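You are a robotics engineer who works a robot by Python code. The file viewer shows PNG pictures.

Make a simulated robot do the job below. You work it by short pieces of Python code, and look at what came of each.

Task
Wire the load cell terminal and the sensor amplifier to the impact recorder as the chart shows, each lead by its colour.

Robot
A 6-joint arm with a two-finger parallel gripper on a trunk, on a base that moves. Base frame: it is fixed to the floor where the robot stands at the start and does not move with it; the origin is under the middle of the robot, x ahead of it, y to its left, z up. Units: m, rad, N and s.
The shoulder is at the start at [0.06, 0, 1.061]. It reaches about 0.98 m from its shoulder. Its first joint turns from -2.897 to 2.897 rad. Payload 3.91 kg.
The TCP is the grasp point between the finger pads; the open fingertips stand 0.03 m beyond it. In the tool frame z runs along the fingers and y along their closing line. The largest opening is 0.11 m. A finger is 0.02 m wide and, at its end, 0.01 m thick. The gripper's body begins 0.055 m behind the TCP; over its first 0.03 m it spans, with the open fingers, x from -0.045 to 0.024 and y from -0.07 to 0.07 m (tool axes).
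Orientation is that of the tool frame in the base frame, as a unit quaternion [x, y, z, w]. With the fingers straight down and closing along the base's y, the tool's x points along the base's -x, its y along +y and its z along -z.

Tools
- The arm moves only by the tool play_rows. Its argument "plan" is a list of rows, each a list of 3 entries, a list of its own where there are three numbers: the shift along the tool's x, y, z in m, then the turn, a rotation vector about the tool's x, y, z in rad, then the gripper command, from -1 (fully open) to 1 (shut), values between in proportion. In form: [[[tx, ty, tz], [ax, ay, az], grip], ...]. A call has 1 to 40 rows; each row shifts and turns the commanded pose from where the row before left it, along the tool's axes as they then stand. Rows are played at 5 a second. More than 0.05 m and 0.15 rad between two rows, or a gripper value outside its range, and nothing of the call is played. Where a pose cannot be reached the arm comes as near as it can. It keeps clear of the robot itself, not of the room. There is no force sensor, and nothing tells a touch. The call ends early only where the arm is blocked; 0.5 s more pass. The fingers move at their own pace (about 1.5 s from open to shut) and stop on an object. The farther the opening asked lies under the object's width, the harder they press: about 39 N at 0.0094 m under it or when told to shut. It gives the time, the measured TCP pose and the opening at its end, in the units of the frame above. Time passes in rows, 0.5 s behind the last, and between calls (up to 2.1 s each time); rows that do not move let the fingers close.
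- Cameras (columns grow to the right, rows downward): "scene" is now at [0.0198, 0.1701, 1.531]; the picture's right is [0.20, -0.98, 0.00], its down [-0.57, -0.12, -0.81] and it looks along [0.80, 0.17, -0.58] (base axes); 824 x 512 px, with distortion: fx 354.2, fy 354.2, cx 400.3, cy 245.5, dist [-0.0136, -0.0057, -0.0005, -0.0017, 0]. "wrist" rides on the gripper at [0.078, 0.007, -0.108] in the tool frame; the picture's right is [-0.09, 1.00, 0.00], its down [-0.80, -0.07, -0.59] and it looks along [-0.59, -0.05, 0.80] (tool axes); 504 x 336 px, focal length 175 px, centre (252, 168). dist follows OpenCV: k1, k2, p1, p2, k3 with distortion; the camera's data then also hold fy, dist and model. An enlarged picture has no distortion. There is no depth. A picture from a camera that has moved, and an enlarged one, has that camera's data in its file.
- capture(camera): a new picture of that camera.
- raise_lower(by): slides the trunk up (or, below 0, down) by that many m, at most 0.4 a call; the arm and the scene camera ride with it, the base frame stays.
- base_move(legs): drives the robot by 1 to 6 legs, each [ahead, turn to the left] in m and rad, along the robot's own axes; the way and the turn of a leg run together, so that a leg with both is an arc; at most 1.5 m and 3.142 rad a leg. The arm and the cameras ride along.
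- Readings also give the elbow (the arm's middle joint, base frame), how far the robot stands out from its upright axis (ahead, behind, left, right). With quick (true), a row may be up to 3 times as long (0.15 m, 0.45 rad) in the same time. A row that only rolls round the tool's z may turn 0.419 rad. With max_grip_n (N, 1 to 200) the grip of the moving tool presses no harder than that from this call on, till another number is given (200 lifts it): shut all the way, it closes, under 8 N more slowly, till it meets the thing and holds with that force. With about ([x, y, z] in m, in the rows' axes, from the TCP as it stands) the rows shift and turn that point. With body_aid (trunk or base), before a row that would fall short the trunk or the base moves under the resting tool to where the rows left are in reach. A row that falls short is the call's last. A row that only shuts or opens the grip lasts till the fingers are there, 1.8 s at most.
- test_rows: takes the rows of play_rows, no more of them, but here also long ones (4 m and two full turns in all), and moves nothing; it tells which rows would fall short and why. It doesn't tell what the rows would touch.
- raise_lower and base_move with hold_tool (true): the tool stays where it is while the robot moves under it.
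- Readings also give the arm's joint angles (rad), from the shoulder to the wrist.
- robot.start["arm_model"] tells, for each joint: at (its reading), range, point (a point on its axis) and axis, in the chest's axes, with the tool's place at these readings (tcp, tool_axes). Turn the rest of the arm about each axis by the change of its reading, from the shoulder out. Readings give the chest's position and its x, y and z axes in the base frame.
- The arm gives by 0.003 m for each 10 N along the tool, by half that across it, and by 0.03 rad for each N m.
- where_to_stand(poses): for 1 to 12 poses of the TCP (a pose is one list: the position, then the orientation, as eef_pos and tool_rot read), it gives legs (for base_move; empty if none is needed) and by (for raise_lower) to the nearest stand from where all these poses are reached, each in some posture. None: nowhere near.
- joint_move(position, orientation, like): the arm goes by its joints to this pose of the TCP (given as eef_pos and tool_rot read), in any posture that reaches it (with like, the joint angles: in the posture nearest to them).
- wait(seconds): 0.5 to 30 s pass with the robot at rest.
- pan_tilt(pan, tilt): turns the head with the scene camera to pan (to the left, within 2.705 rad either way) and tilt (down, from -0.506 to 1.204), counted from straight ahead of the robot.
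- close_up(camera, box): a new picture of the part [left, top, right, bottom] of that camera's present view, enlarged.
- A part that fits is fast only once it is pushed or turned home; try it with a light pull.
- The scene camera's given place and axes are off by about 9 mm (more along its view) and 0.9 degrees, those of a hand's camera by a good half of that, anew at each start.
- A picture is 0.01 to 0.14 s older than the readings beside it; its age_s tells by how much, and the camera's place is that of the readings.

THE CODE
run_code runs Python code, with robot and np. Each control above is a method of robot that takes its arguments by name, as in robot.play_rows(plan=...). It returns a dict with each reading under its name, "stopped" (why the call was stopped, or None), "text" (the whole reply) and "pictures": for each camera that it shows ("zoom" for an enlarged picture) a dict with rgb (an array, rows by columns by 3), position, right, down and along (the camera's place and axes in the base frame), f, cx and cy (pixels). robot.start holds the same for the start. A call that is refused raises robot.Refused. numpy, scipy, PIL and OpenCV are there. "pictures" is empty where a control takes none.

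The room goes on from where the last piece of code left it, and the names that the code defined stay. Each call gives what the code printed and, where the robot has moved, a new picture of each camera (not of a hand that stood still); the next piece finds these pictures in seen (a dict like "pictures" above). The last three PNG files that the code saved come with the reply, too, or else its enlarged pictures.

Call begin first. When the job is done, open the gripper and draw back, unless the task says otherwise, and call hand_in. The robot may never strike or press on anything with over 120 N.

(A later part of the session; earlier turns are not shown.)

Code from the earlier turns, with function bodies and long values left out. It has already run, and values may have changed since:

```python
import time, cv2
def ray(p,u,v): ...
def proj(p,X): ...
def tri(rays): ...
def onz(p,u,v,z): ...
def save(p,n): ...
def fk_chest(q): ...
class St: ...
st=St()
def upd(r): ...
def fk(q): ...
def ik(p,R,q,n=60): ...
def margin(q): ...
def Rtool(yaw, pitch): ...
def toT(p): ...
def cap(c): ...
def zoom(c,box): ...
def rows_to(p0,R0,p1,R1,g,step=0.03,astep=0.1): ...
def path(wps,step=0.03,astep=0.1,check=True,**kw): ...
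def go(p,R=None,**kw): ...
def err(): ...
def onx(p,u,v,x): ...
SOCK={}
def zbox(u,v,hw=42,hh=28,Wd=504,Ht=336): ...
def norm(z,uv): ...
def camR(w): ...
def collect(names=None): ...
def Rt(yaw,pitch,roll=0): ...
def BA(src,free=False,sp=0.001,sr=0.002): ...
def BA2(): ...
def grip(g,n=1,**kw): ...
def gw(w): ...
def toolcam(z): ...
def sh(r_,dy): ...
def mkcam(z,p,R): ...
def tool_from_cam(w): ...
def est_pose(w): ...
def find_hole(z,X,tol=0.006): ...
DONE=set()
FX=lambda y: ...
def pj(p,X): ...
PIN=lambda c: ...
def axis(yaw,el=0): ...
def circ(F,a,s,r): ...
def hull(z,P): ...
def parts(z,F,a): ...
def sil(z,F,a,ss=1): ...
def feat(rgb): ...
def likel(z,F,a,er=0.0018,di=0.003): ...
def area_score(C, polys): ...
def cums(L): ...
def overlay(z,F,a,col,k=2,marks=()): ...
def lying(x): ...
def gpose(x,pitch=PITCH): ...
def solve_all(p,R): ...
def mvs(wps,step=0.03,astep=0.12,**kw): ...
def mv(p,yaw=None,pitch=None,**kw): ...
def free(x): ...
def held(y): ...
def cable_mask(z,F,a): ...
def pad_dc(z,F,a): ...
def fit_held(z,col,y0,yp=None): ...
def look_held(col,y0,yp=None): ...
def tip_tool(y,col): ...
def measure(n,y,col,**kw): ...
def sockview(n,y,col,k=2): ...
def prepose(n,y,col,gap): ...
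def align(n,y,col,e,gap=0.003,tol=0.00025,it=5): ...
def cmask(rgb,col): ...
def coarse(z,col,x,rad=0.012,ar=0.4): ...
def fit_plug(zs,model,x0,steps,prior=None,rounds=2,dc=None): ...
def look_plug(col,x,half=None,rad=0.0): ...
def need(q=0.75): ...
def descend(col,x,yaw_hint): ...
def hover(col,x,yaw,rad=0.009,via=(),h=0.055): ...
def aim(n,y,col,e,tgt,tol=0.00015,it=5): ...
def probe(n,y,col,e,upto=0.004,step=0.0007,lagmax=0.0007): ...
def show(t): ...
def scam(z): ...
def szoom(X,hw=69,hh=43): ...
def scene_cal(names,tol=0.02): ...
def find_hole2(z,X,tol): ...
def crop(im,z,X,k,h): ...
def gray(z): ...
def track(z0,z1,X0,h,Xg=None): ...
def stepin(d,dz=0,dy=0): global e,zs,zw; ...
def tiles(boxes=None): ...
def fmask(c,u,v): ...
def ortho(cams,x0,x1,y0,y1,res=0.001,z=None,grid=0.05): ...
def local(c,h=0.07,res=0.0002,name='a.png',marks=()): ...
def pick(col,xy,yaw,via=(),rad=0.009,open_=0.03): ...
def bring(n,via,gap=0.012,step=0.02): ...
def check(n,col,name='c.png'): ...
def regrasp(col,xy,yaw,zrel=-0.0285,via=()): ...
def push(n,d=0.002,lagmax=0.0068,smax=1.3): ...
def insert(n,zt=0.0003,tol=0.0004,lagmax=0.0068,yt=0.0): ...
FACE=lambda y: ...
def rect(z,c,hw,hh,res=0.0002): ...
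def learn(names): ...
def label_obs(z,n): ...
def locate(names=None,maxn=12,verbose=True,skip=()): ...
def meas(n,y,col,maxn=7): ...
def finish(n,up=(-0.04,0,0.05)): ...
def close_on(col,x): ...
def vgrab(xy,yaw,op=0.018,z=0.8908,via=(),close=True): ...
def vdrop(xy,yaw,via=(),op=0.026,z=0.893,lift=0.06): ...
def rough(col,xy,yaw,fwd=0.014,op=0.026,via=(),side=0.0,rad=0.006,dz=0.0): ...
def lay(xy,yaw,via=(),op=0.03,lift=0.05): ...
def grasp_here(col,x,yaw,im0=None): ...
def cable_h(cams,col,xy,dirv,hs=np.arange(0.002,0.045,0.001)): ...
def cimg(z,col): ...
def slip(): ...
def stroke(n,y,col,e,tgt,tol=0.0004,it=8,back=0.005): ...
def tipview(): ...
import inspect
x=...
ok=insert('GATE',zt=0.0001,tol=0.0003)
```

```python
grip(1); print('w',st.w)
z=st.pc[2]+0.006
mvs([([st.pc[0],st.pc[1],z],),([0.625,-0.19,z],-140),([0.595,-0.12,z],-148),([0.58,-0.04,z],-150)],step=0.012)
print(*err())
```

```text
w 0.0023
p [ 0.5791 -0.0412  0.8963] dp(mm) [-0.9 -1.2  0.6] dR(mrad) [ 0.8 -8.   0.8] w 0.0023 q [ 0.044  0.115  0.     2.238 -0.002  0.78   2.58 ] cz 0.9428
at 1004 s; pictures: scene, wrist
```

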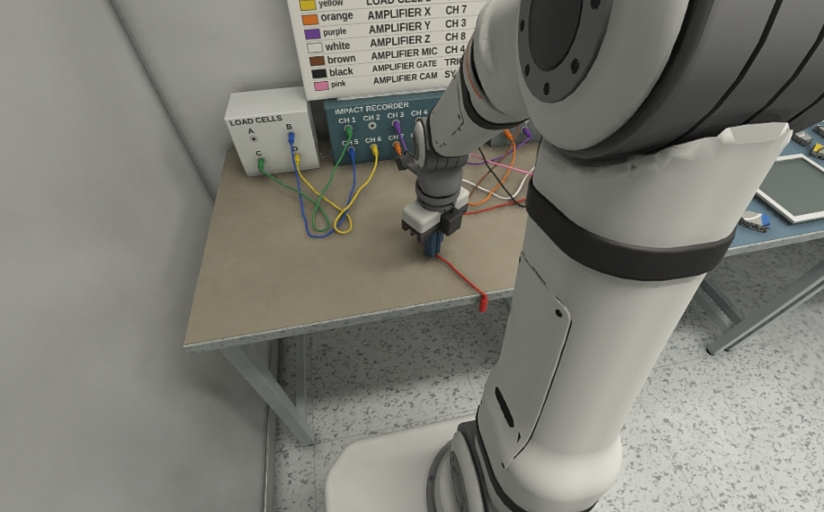

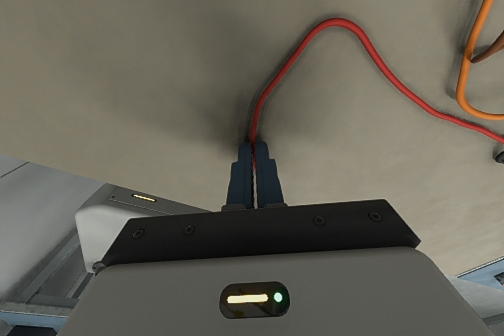

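```python
save(zoom('scene',[400,180,580,330]),'a.png')
```

```text
at 1004 s; pictures: a.png
```

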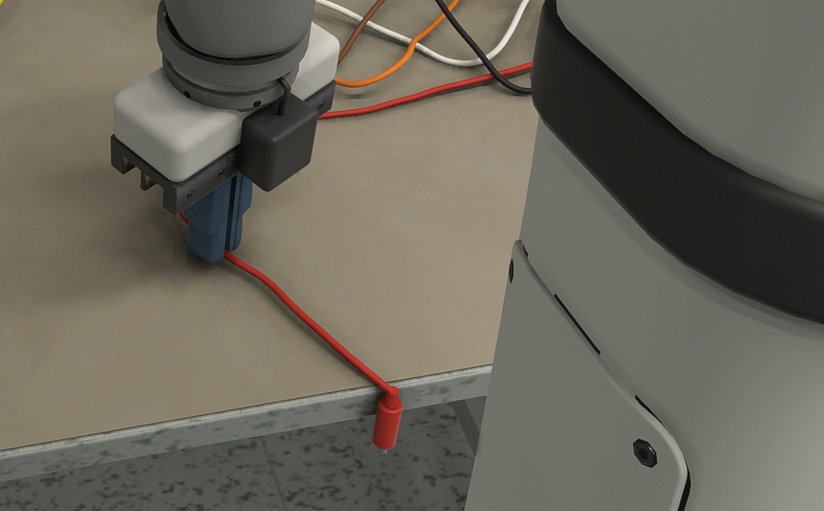

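```python
mvs([([0.575,-0.04,0.95],-146),([0.60,-0.01,0.965],-138),([0.615,0.02,0.96],-128)],step=0.008)
print(*err())
save(zoom('scene',[340,170,560,330]),'a.png')
```

```text
p [0.6145 0.0195 0.9599] dp(mm) [-0.5 -0.5 -0.1] dR(mrad) [-3.3 -3.1 -2.8] w 0.0023 q [-0.106  0.108  0.     2.04  -0.003  0.99   2.346] cz 0.9428
at 1008 s; pictures: scene, wrist, a.png
```

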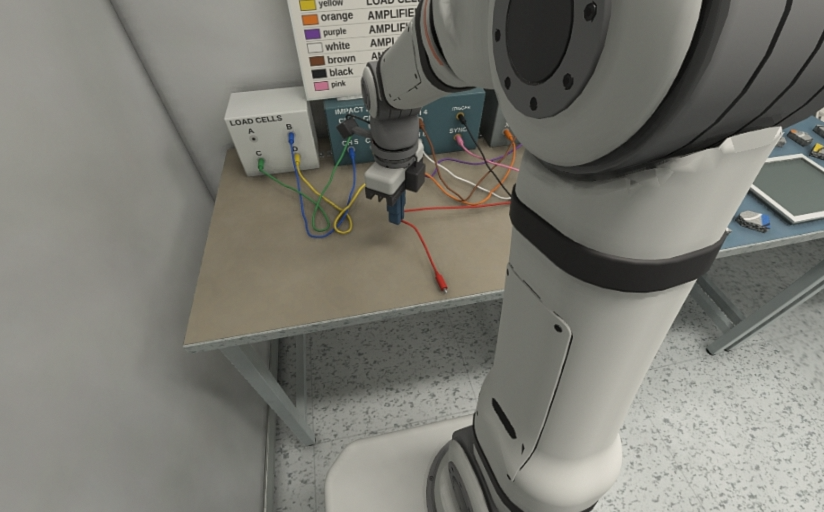

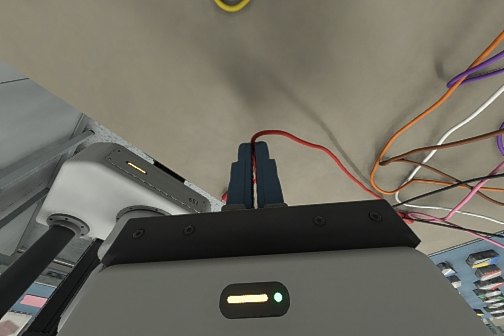

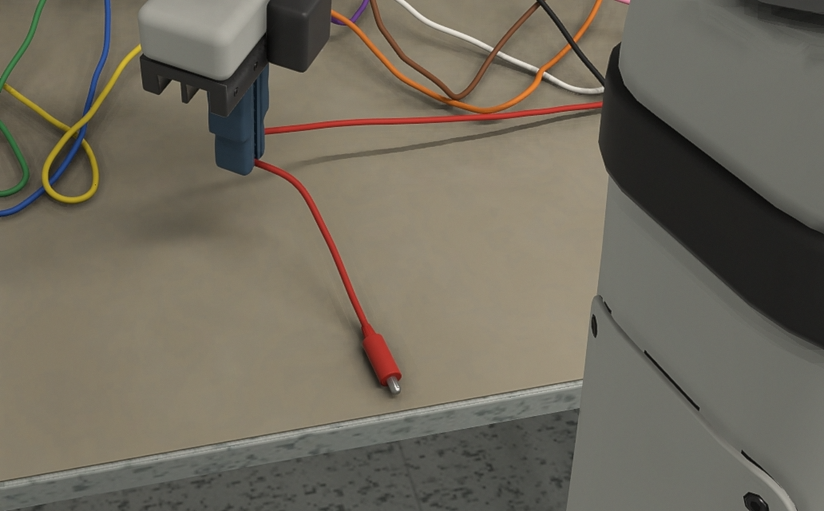

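```python
mvs([([0.628,0.04,0.925],-124),([0.632,0.048,0.894],-122)],step=0.008)
grip(gw(0.026)); mv(st.pc+[0,0,0.06],step=0.02)
st.g=-1
mvs([([0.63,-0.05,1.03],-60,90),([0.66,-0.16,1.06],0,104)])
local([0.63,-0.16],h=0.22,res=0.00045,name='a.png')
local([0.67,-0.29],h=0.07,res=0.0002,name='b.png')
```

```text
at 1018 s; pictures: scene, wrist, a.png, b.png
```

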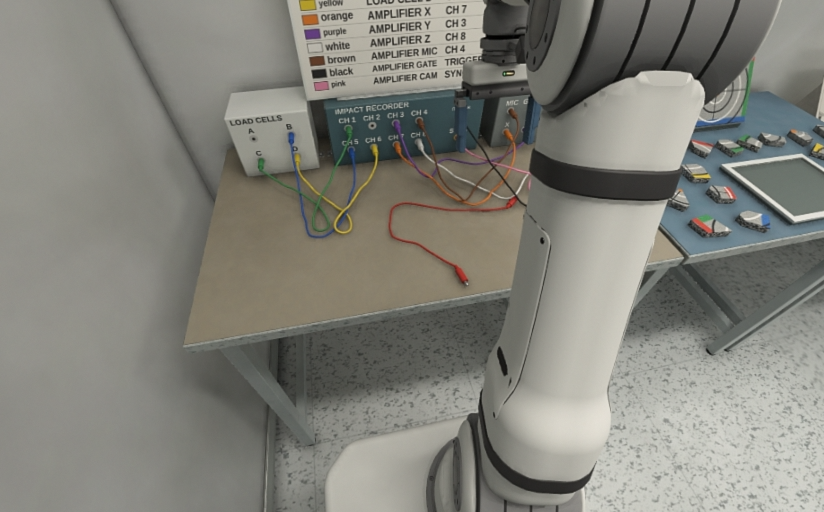

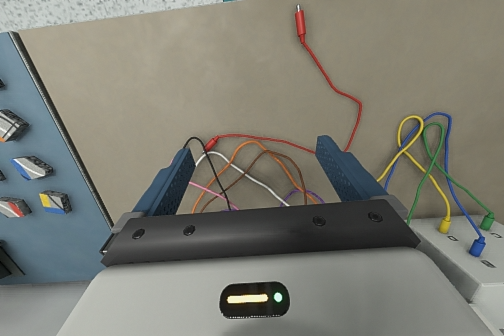

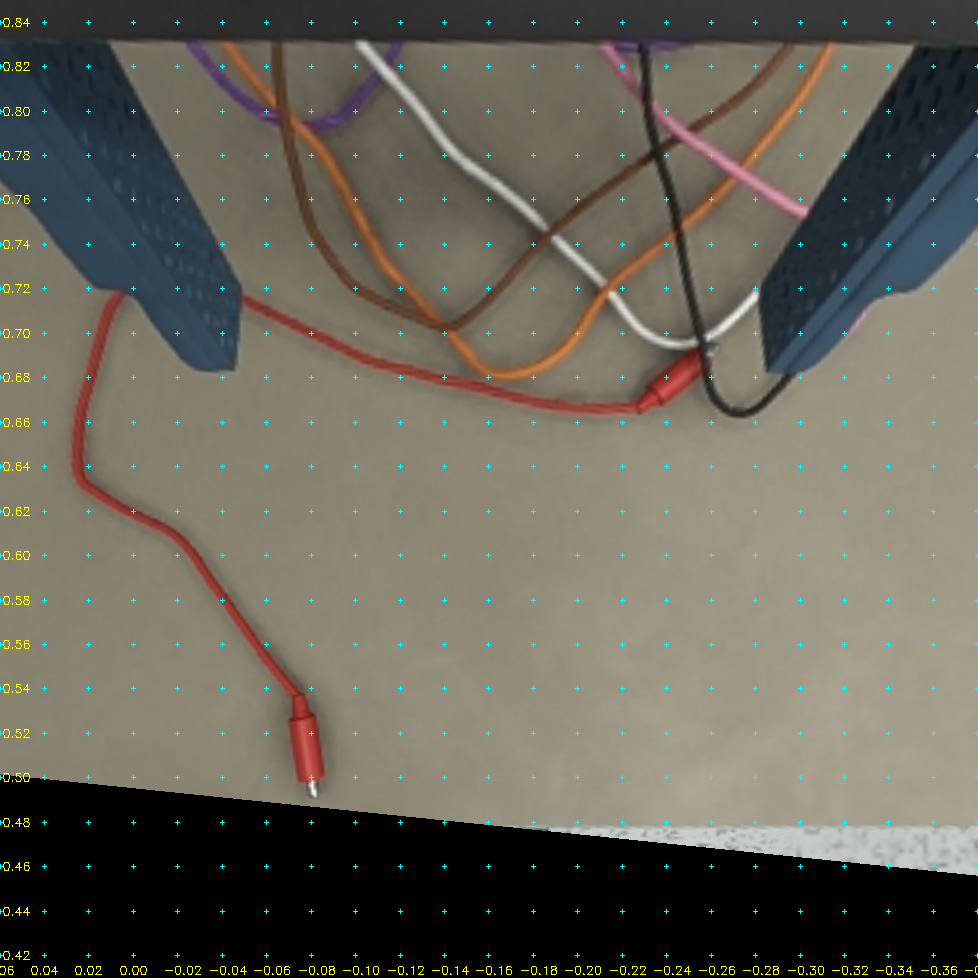

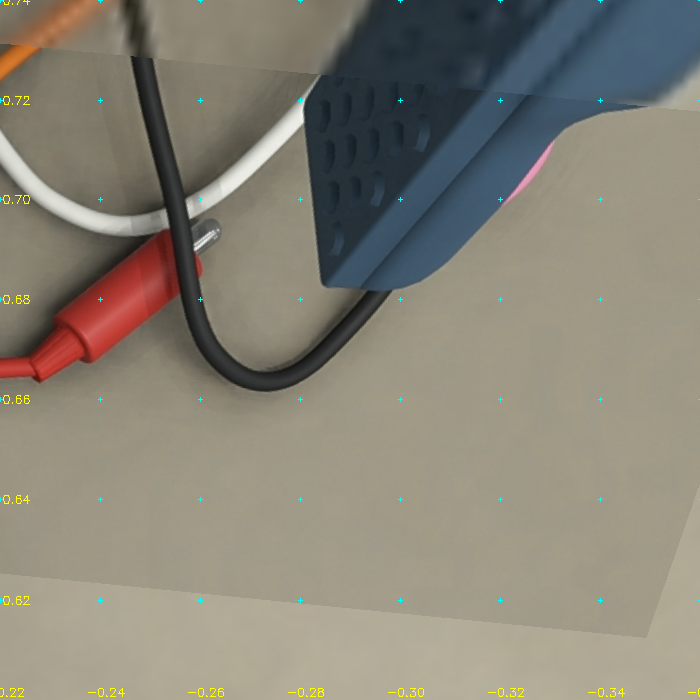

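```python
p,R=gpose(np.array([0.513,-0.078,np.radians(-171)]))
print(solve_all(p,Rtool(-171,65)))
pick('red',(0.513,-0.078),-171,via=[([0.6,-0.1,1.02],-90,80)],rad=0.006)
print(*err())
```

```text
[array([ 0.0947,  0.23  ,  0.    ,  2.1662, -0.1135,  1.172 ,  2.9588]), array([ 0.0947,  0.23  ,  0.    ,  2.1662, -0.1135,  1.172 , -3.3244])]
red fit [ 0.5162 -0.0793] -170.8 q 0.94 tool z 0.9466 bias [ 0.2 -0.3 -0.1]
red fit [ 0.5161 -0.0794] -170.8 q 0.92 tool z 0.909 bias [0.7 0.1 1.1]
red fit [ 0.517  -0.0789] -171.0 q 0.9 tool z 0.8912 bias [0.1 0.9 0.5]
before closing [ 24.87   0.86 -27.65] dyaw 0.0
w 0.0107
held fit [ 24.53   0.65 -27.3 ] [1.2 0. ] 0.9
p [ 0.5271 -0.0764  0.8908] dp(mm) [0.9 0.9 0.1] dR(mrad) [-2.6 -0.1 -2.4] w 0.0107 q [ 0.094  0.232  0.     2.161 -0.115  1.175  2.962] cz 0.9428
at 1027 s; pictures: scene, wrist, d.png
```

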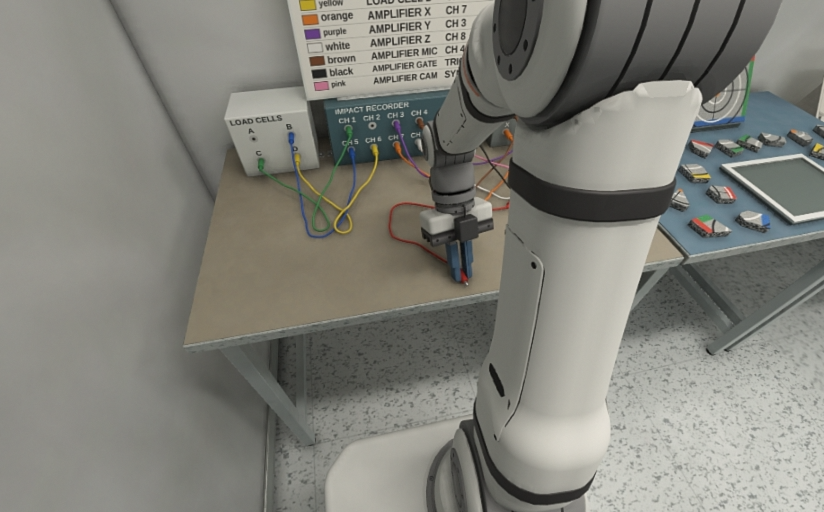

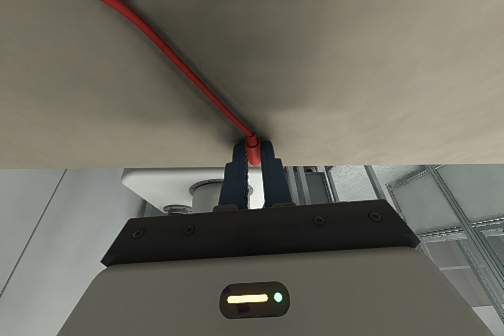

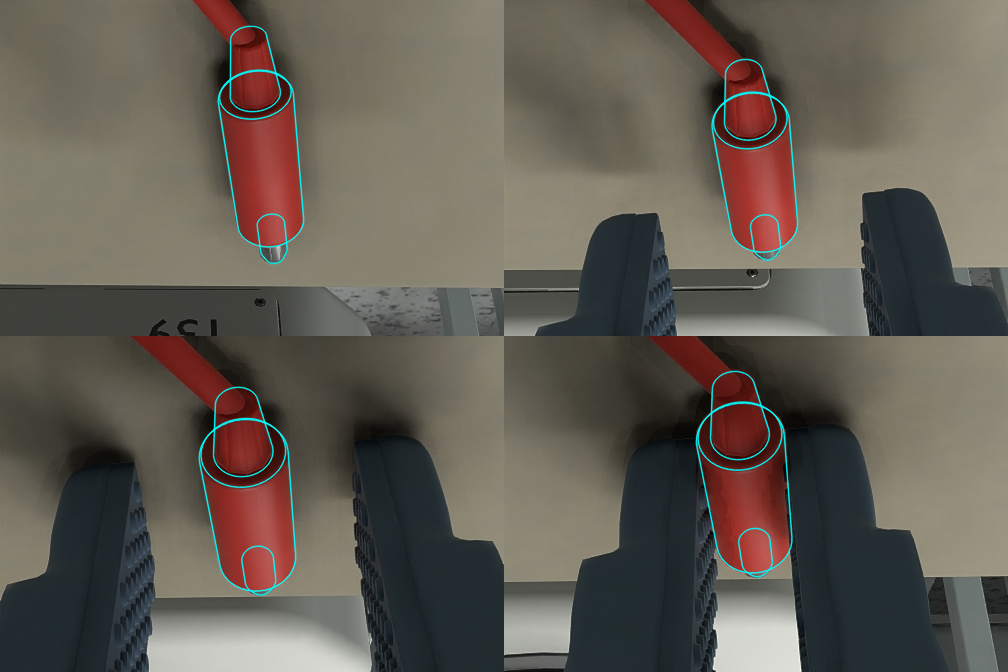

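```python
mvs([(st.pc+[0.003,0,0.05],),([0.55,-0.03,0.99],-100),([0.56,0.08,0.99],-30),([0.55,0.2,0.97],10),([0.54,0.29,0.95],30)],step=0.02)
print(*err())
save(zoom('scene',[380,140,600,290]),'a.png')
```

```text
p [0.5396 0.2897 0.9489] dp(mm) [-0.4 -0.3 -1.1] dR(mrad) [-5.1 -5.8 -3.6] w 0.0108 q [-0.81   0.068  0.     2.183 -0.276  0.487  0.506] cz 0.9428
at 1035 s; pictures: scene, wrist, a.png
```

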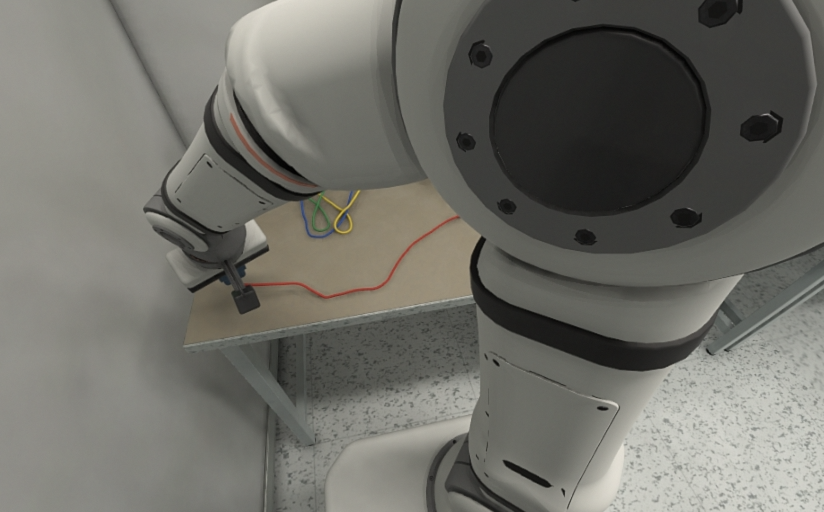

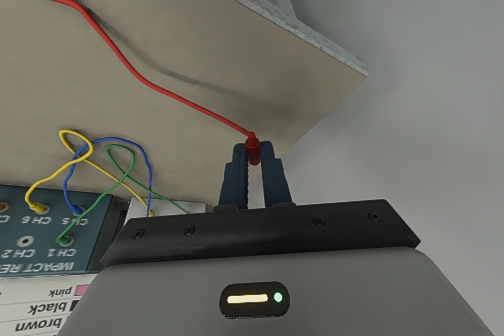

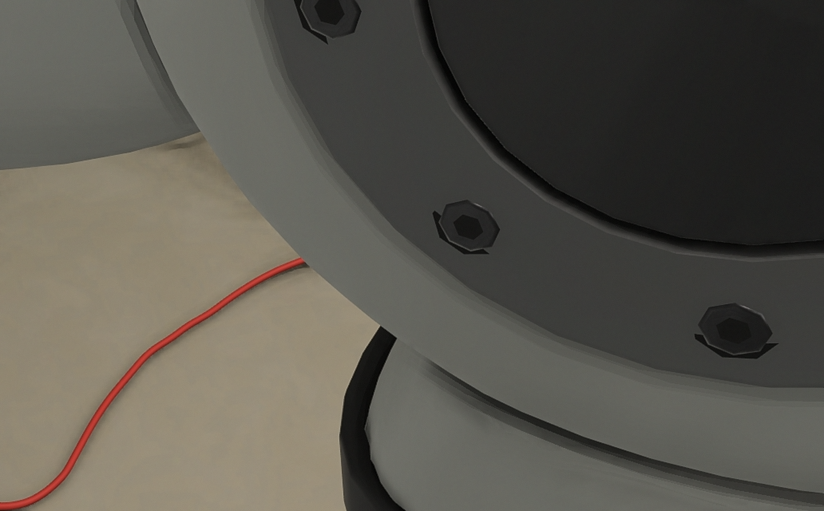

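```python
mvs([([0.62,0.25,1.0],10),([0.70,0.2,1.03],0)],step=0.02)
print(*err())
save(zoom('scene',[380,140,600,290]),'a.png')
```

```text
p [0.6999 0.1998 1.0301] dp(mm) [-0.1 -0.2  0.1] dR(mrad) [-3.9 -8.7  1.7] w 0.0107 q [-0.503  0.185  0.     1.798 -0.3    0.787  0.675] cz 0.9417
at 1037 s; pictures: scene, wrist, a.png
```

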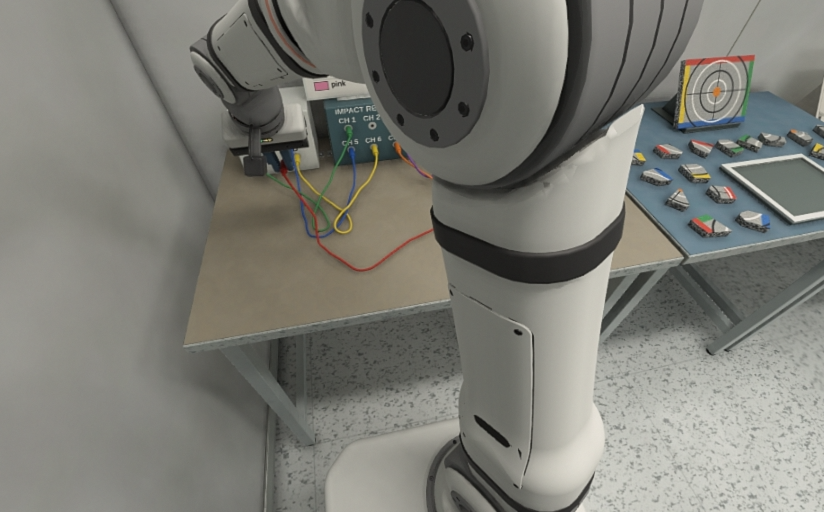

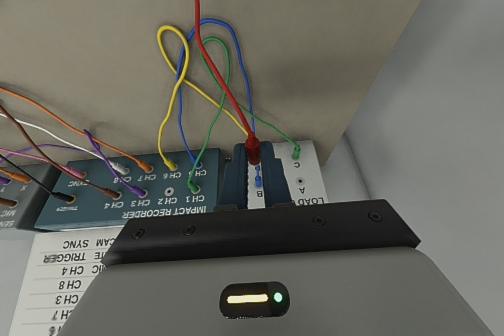

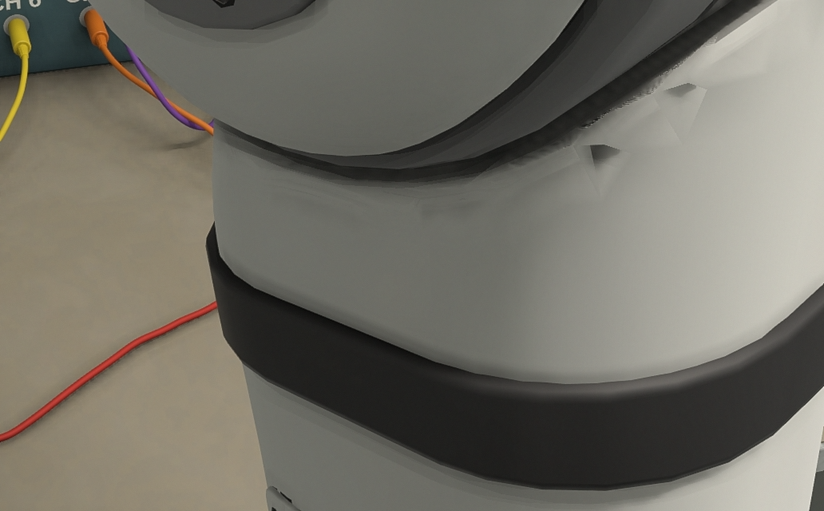

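```python
bring('A',[([0.72,0.3,1.02],0),([0.78,0.285,1.01],0)])
```

```text
at A e [-11.07  -0.3    1.39] held fit [ 24.25   0.58 -27.44] [ 0.2 -0.2] 0.92 w 0.0107
at 1041 s; pictures: scene, wrist, s.png
```

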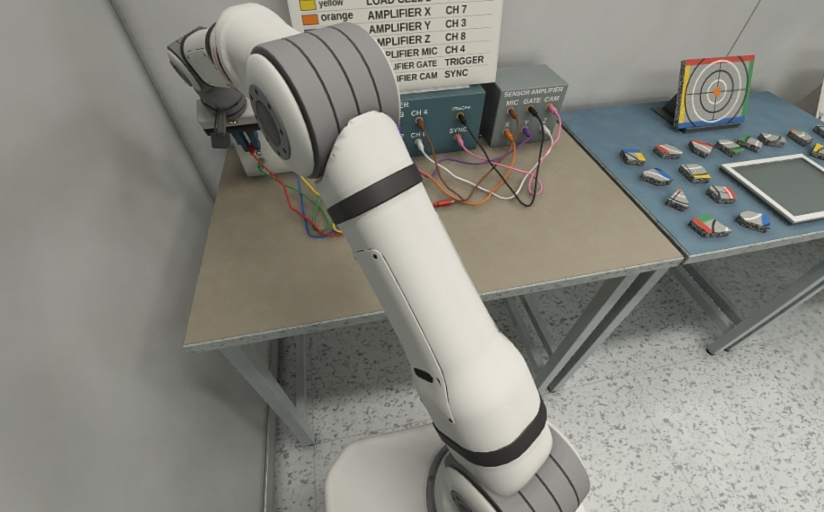

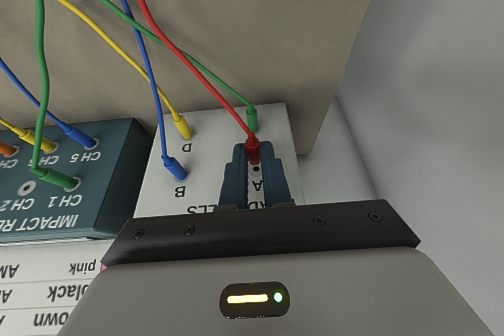

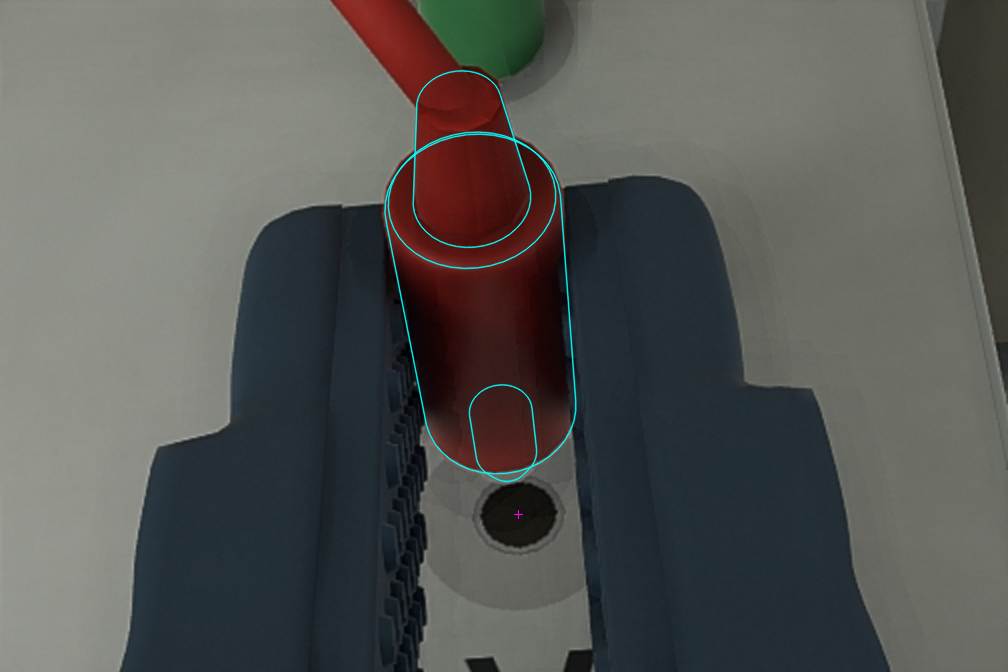

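```python
ok=insert('A',zt=0.0001)
print(ok)
if ok:
    finish('A')
    st.g=-1
    mvs([([0.76,0.22,1.07],0,80),([0.72,-0.08,1.06],0,104)])
    local([0.68,-0.08],h=0.09,res=0.0002,name='a.png')
```

```text
stroke [-2.67  0.34 -0.77]
   stroke [-3.33 -0.34  0.48]
   stroke [-2.5   0.89  0.29]
   stroke [-3.07  0.36 -0.13]
   e [-0.05  0.17  0.36] lag 0.98 slip [-0.01  0.01] 1.0
   e [1.57 0.15 0.24] lag 1.36 slip [-0.01  0.01] 1.0
   e [3.3  0.14 0.26] lag 1.63 slip [-0.01  0.  ] 1.0
   e [3.8  0.16 0.31] lag 3.13 slip [-0.01 -0.01] 1.0
   e [5.09 0.09 0.21] lag 3.84 slip [-0.    0.01] 1.0
   e [7.77 0.08 0.24] lag 3.17 slip [-0.01  0.02] 1.0
   e [9.25 0.12 0.31] lag 3.68 slip [-0.    0.01] 1.0
   e [9.09 0.19 0.34] lag 5.84 slip [-0.01  0.01] 1.0
True
pull moved [ 0.05 -0.06  0.03]
A red seated fit: gap mm -0.85 tilt [0.6 0.2] q 0.91
at 1060 s; pictures: scene, wrist, s.png, c.png, a.png
```

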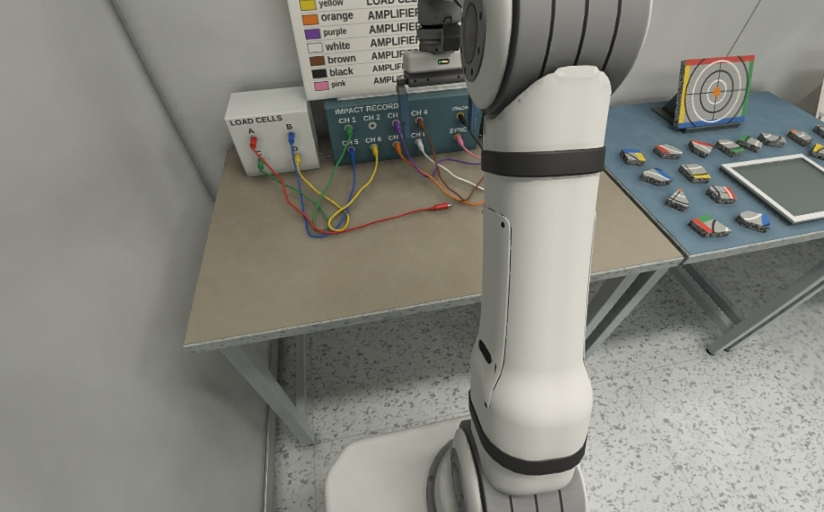

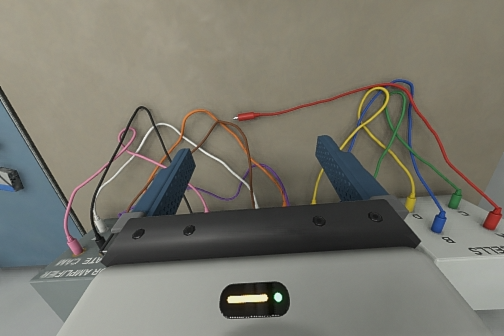

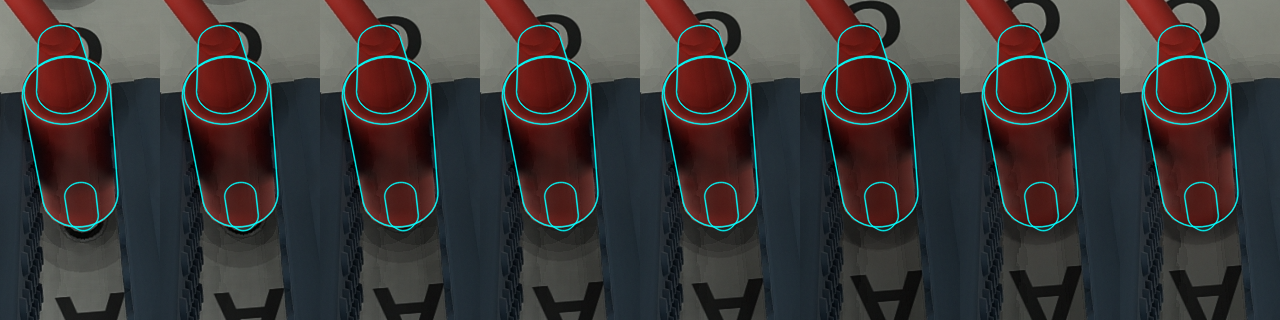

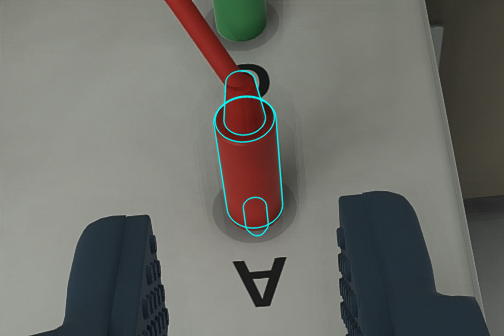

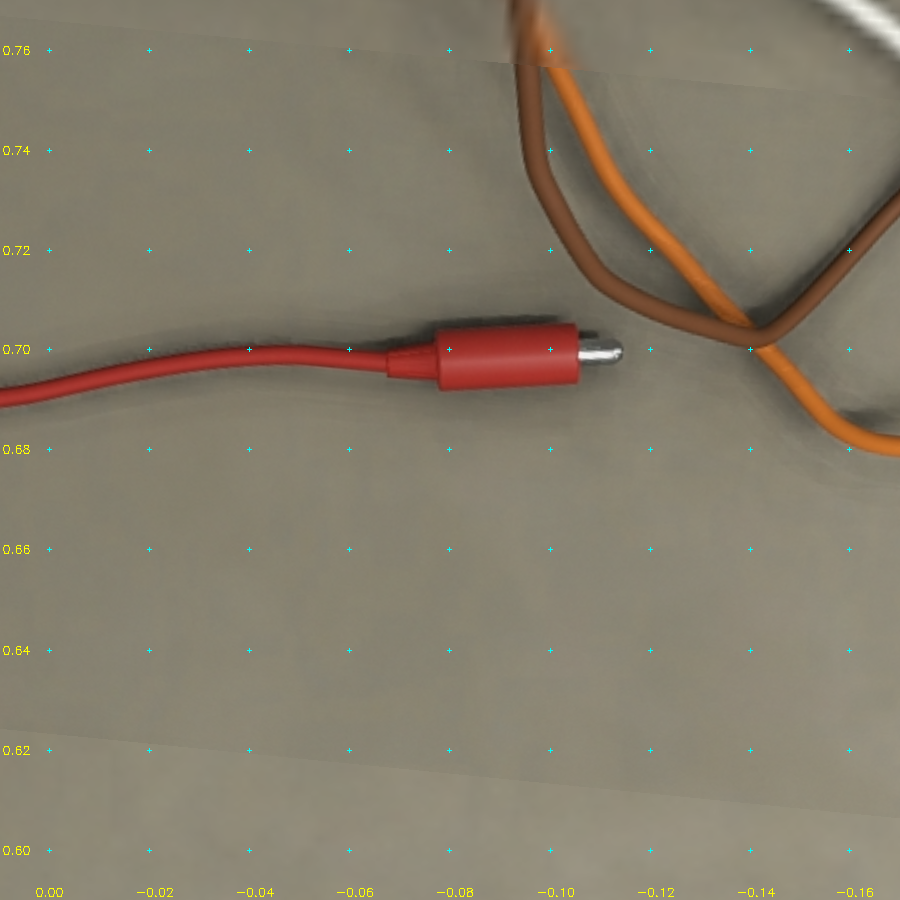

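```python
pick('red',(0.699,-0.0915),-87,via=[([0.69,-0.07,1.02],-60,80)],rad=0.005,open_=0.021)
print(*err())
```

```text
red fit [ 0.7004 -0.094 ] -87.1 q 0.92 tool z 0.9491 bias [ 1.3 -1.   2.4]
red fit [ 0.7003 -0.093 ] -87.0 q 0.91 tool z 0.9063 bias [ 1.  -0.9  0.9]
red fit [ 0.6996 -0.0926] -87.1 q 0.91 tool z 0.8917 bias [-0.1  0.7  1.7]
before closing [ 26.78   0.67 -27.91] dyaw -0.2
w 0.0108
held fit [ 26.28   0.58 -27.34] [ 1.6 -0. ] 0.92
p [ 0.698  -0.0805  0.8915] dp(mm) [-0.2  0.6  1.5] dR(mrad) [-6.5 -0.7  3.8] w 0.0108 q [-0.065  0.398  0.     1.908 -0.567  0.925  1.95 ] cz 0.9426
at 1066 s; pictures: scene, wrist, d.png
```

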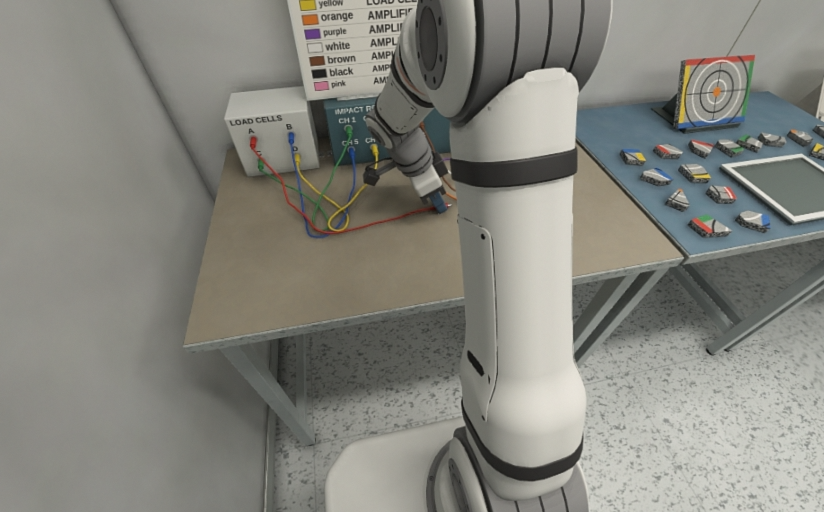

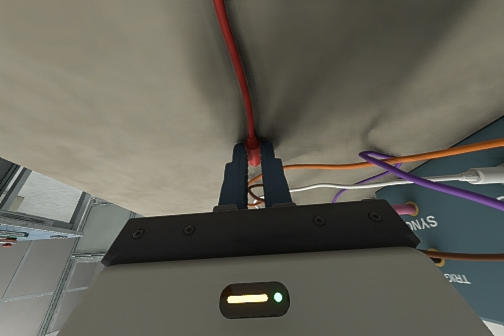

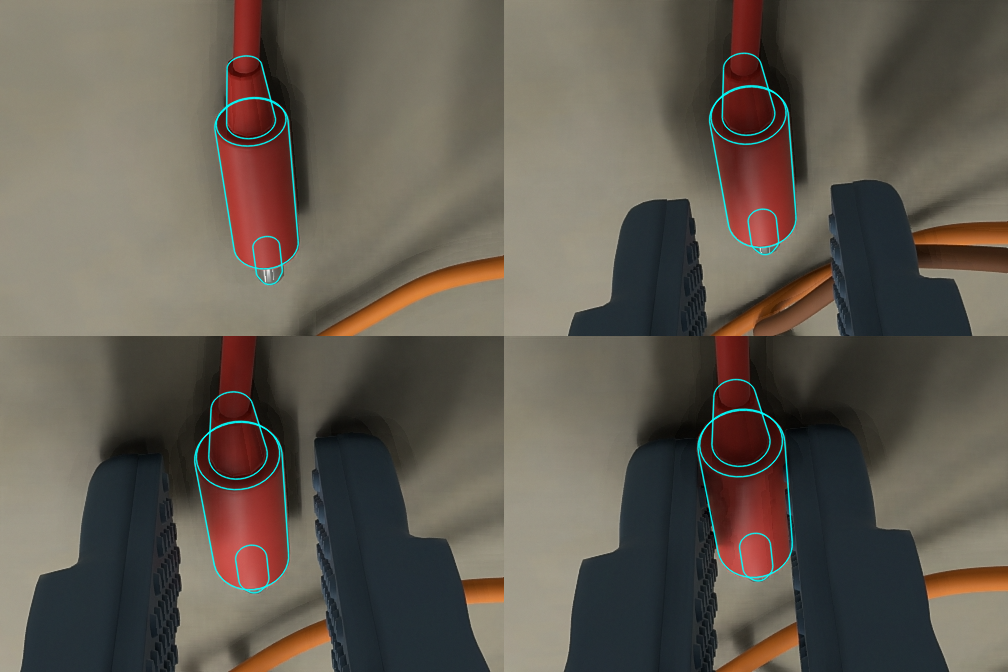

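```python
mvs([(st.pc+[-0.005,0.02,0.006],),(st.pc+[-0.012,0.045,0.04],),([0.70,0.0,1.0],-40),([0.76,0.02,1.01],0)],step=0.015)
bring('CH2',[])
```

```text
at CH2 e [-11.53   0.47   2.2 ] held fit [ 26.13   0.45 -27.51] [ 0.7 -0.4] 0.92 w 0.0108
at 1072 s; pictures: scene, wrist, s.png
```

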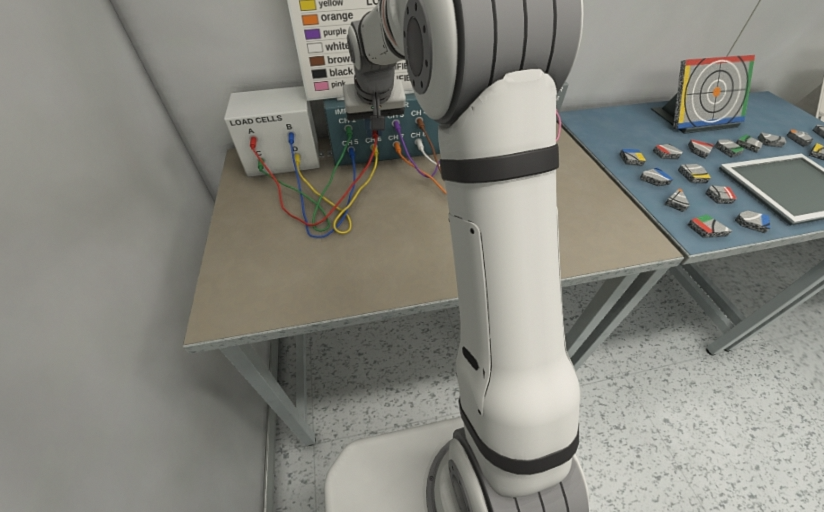

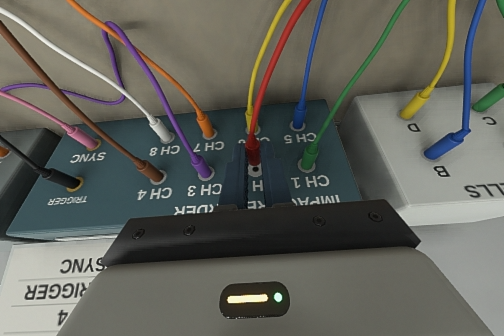

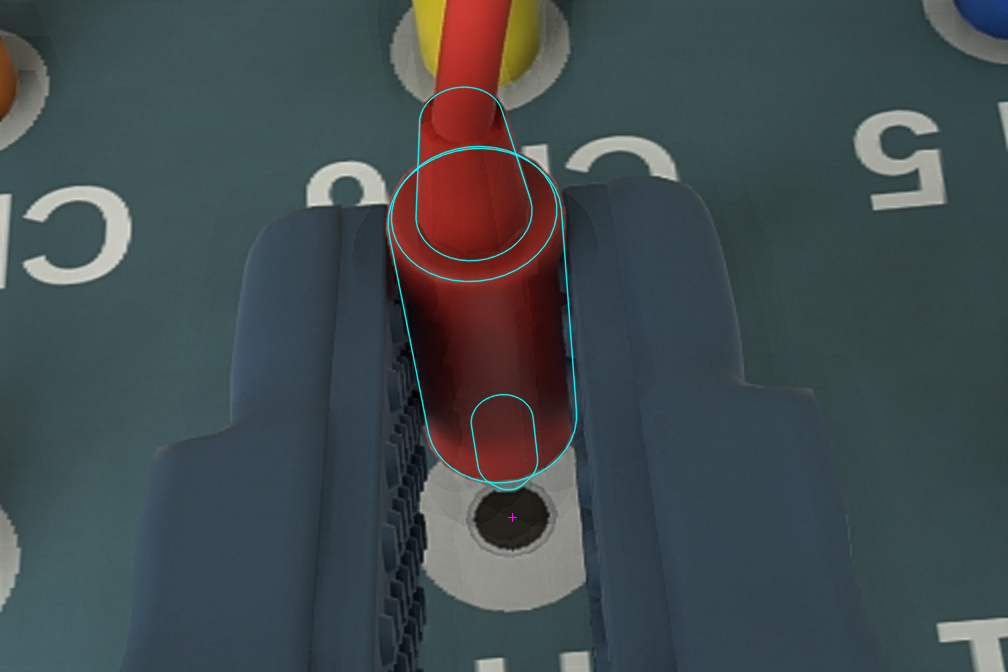

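```python
ok=insert('CH2',zt=0.0001)
print(ok)
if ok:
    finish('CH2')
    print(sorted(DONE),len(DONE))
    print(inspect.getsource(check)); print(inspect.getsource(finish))
```

```text
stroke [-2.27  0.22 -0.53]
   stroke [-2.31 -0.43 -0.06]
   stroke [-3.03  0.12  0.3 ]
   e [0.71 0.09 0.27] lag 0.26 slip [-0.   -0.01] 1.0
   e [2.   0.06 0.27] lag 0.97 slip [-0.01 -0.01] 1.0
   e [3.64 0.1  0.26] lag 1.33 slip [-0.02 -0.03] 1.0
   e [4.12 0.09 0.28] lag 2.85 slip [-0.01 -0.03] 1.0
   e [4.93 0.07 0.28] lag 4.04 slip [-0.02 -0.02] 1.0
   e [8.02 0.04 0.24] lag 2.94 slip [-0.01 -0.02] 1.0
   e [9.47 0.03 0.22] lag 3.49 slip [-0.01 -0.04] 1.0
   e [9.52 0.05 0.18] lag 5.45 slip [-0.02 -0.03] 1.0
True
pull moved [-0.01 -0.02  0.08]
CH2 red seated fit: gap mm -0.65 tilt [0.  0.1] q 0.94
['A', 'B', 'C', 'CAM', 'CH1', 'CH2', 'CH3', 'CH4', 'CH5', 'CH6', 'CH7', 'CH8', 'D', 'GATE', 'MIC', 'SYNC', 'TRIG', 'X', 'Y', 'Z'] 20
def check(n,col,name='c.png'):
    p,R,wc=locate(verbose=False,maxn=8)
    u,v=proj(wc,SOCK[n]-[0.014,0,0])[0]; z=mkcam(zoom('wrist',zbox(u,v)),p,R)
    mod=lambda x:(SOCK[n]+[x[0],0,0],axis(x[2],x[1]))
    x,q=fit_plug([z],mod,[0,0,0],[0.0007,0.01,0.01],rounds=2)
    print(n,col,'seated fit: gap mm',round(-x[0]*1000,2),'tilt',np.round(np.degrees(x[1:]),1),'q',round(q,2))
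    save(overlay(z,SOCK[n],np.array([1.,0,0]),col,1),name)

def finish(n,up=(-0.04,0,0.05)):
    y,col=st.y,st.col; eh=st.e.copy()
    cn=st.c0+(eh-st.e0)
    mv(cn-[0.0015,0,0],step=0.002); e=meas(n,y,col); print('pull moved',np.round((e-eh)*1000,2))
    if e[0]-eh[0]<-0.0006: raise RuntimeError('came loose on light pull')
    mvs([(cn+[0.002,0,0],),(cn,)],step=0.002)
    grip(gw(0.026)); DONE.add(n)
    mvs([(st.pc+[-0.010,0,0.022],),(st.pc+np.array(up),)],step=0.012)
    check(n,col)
at 1086 s; pictures: scene, wrist, s.png, c.png
```

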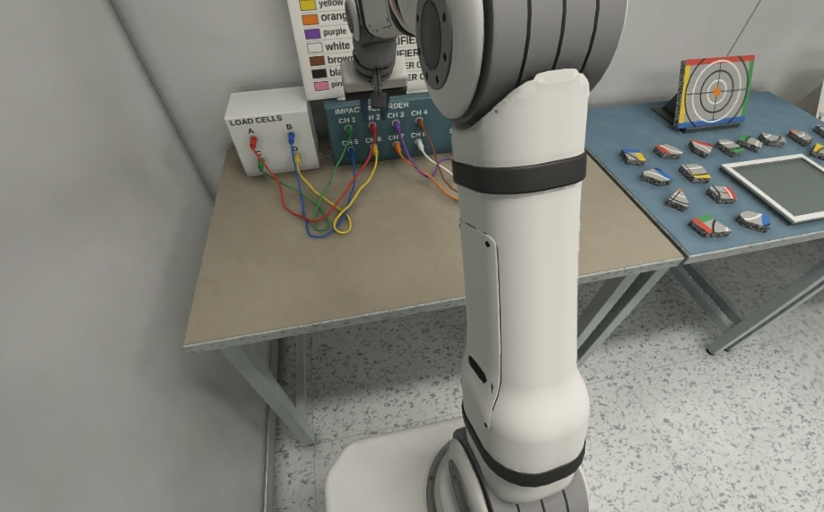

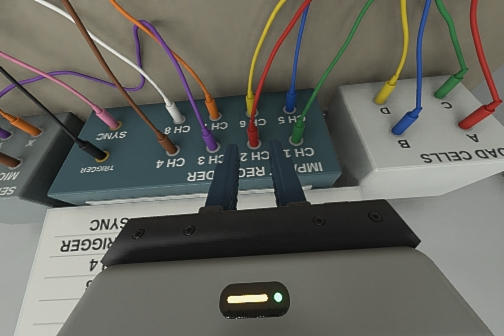

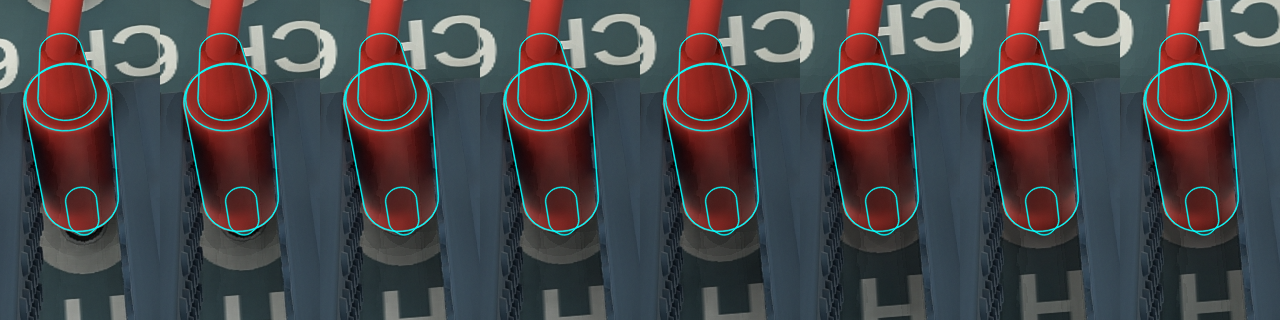

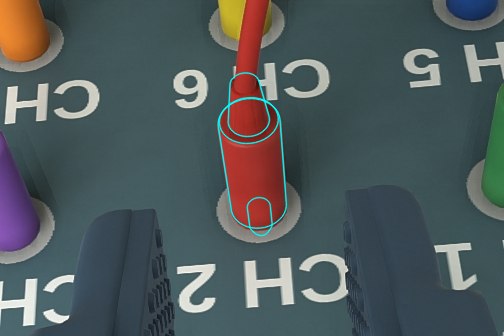

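```python
COL={'A':'red','CH2':'red','B':'blue','CH5':'blue','C':'green','CH1':'green','D':'yellow','CH6':'yellow','X':'orange','CH7':'orange','Y':'purple','CH3':'purple','Z':'white','CH8':'white','MIC':'brown','CH4':'brown','GATE':'black','TRIG':'black','CAM':'pink','SYNC':'pink'}
stations=[(0.24,['A','C','B','D']),(0.135,['CH1','CH5']),(0.075,['CH2','CH6']),(-0.095,['CH3','CH7']),(-0.14,['CH4','CH8','TRIG','SYNC']),(-0.26,['MIC','X']),(-0.31,['GATE','Y']),(-0.355,['CAM','Z'])]
ims={}
mv([0.825,0.02,1.04],0,65)
for yy,ns in stations:
    mv([0.825,yy,1.04],0,65,step=0.03)
    p,R,wc=locate(verbose=False,maxn=8)
    for n in ns:
        u,v=proj(wc,SOCK[n]-[0.012,0,0])[0]
        z=mkcam(zoom('wrist',zbox(u,v)),p,R)
        mod=lambda x:(SOCK[n]+[x[0],0,0],axis(x[2],x[1]))
        x,q=fit_plug([z],mod,[0,0,0],[0.0007,0.01,0.01],rounds=2)
        print(n,COL[n],'gap mm',round(-x[0]*1000,2),'tilt',np.round(np.degrees(x[1:]),1),'q',round(q,2))
        im=np.ascontiguousarray(z['rgb'][18:318,102:402][::-1,::-1]).copy()
        cv2.putText(im,n+' '+COL[n],(5,20),cv2.FONT_HERSHEY_SIMPLEX,0.6,(0,255,255),2); ims[n]=im
names=list(ims)
save(np.vstack([np.hstack([ims[n] for n in names[i:i+5]]) for i in (0,5)]),'a.png')
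save(np.vstack([np.hstack([ims[n] for n in names[i:i+5]]) for i in (10,15)]),'b.png')
```

```text
A red gap mm -1.11 tilt [2.  0.5] q 0.91
C green gap mm -1.2 tilt [2.5 0.5] q 0.8
B blue gap mm -0.76 tilt [0.7 0.6] q 0.91
D yellow gap mm -0.75 tilt [-0.   0.5] q 0.89
CH1 green gap mm -0.77 tilt [1.3 0.6] q 0.91
CH5 blue gap mm -0.45 tilt [-0.9 -0.1] q 0.83
CH2 red gap mm -0.6 tilt [-0.2  0.3] q 0.93
CH6 yellow gap mm -0.4 tilt [-0.3 -0.3] q 0.89
CH3 purple gap mm -0.61 tilt [0.4 0.2] q 0.9
CH7 orange gap mm -0.37 tilt [-1.   0.9] q 0.88
CH4 brown gap mm -0.61 tilt [0.1 0. ] q 0.91
CH8 white gap mm -1.38 tilt [ 4.6 -0.2] q 0.99
TRIG black gap mm -0.2 tilt [ 0.6 -0.2] q 0.92
SYNC pink gap mm -0.69 tilt [0.9 0.3] q 0.94
MIC brown gap mm -0.25 tilt [-0.6 -3.1] q 0.92
X orange gap mm -0.47 tilt [-2.9 -1.1] q 0.81
GATE black gap mm -0.17 tilt [ 0.  -0.5] q 0.92
Y purple gap mm -0.68 tilt [-0.5 -0.3] q 0.89
CAM pink gap mm -1.34 tilt [1.8 0.6] q 0.93
Z white gap mm -1.1 tilt [ 2.4 -0. ] q 0.87
at 1097 s; pictures: scene, wrist, a.png, b.png
```

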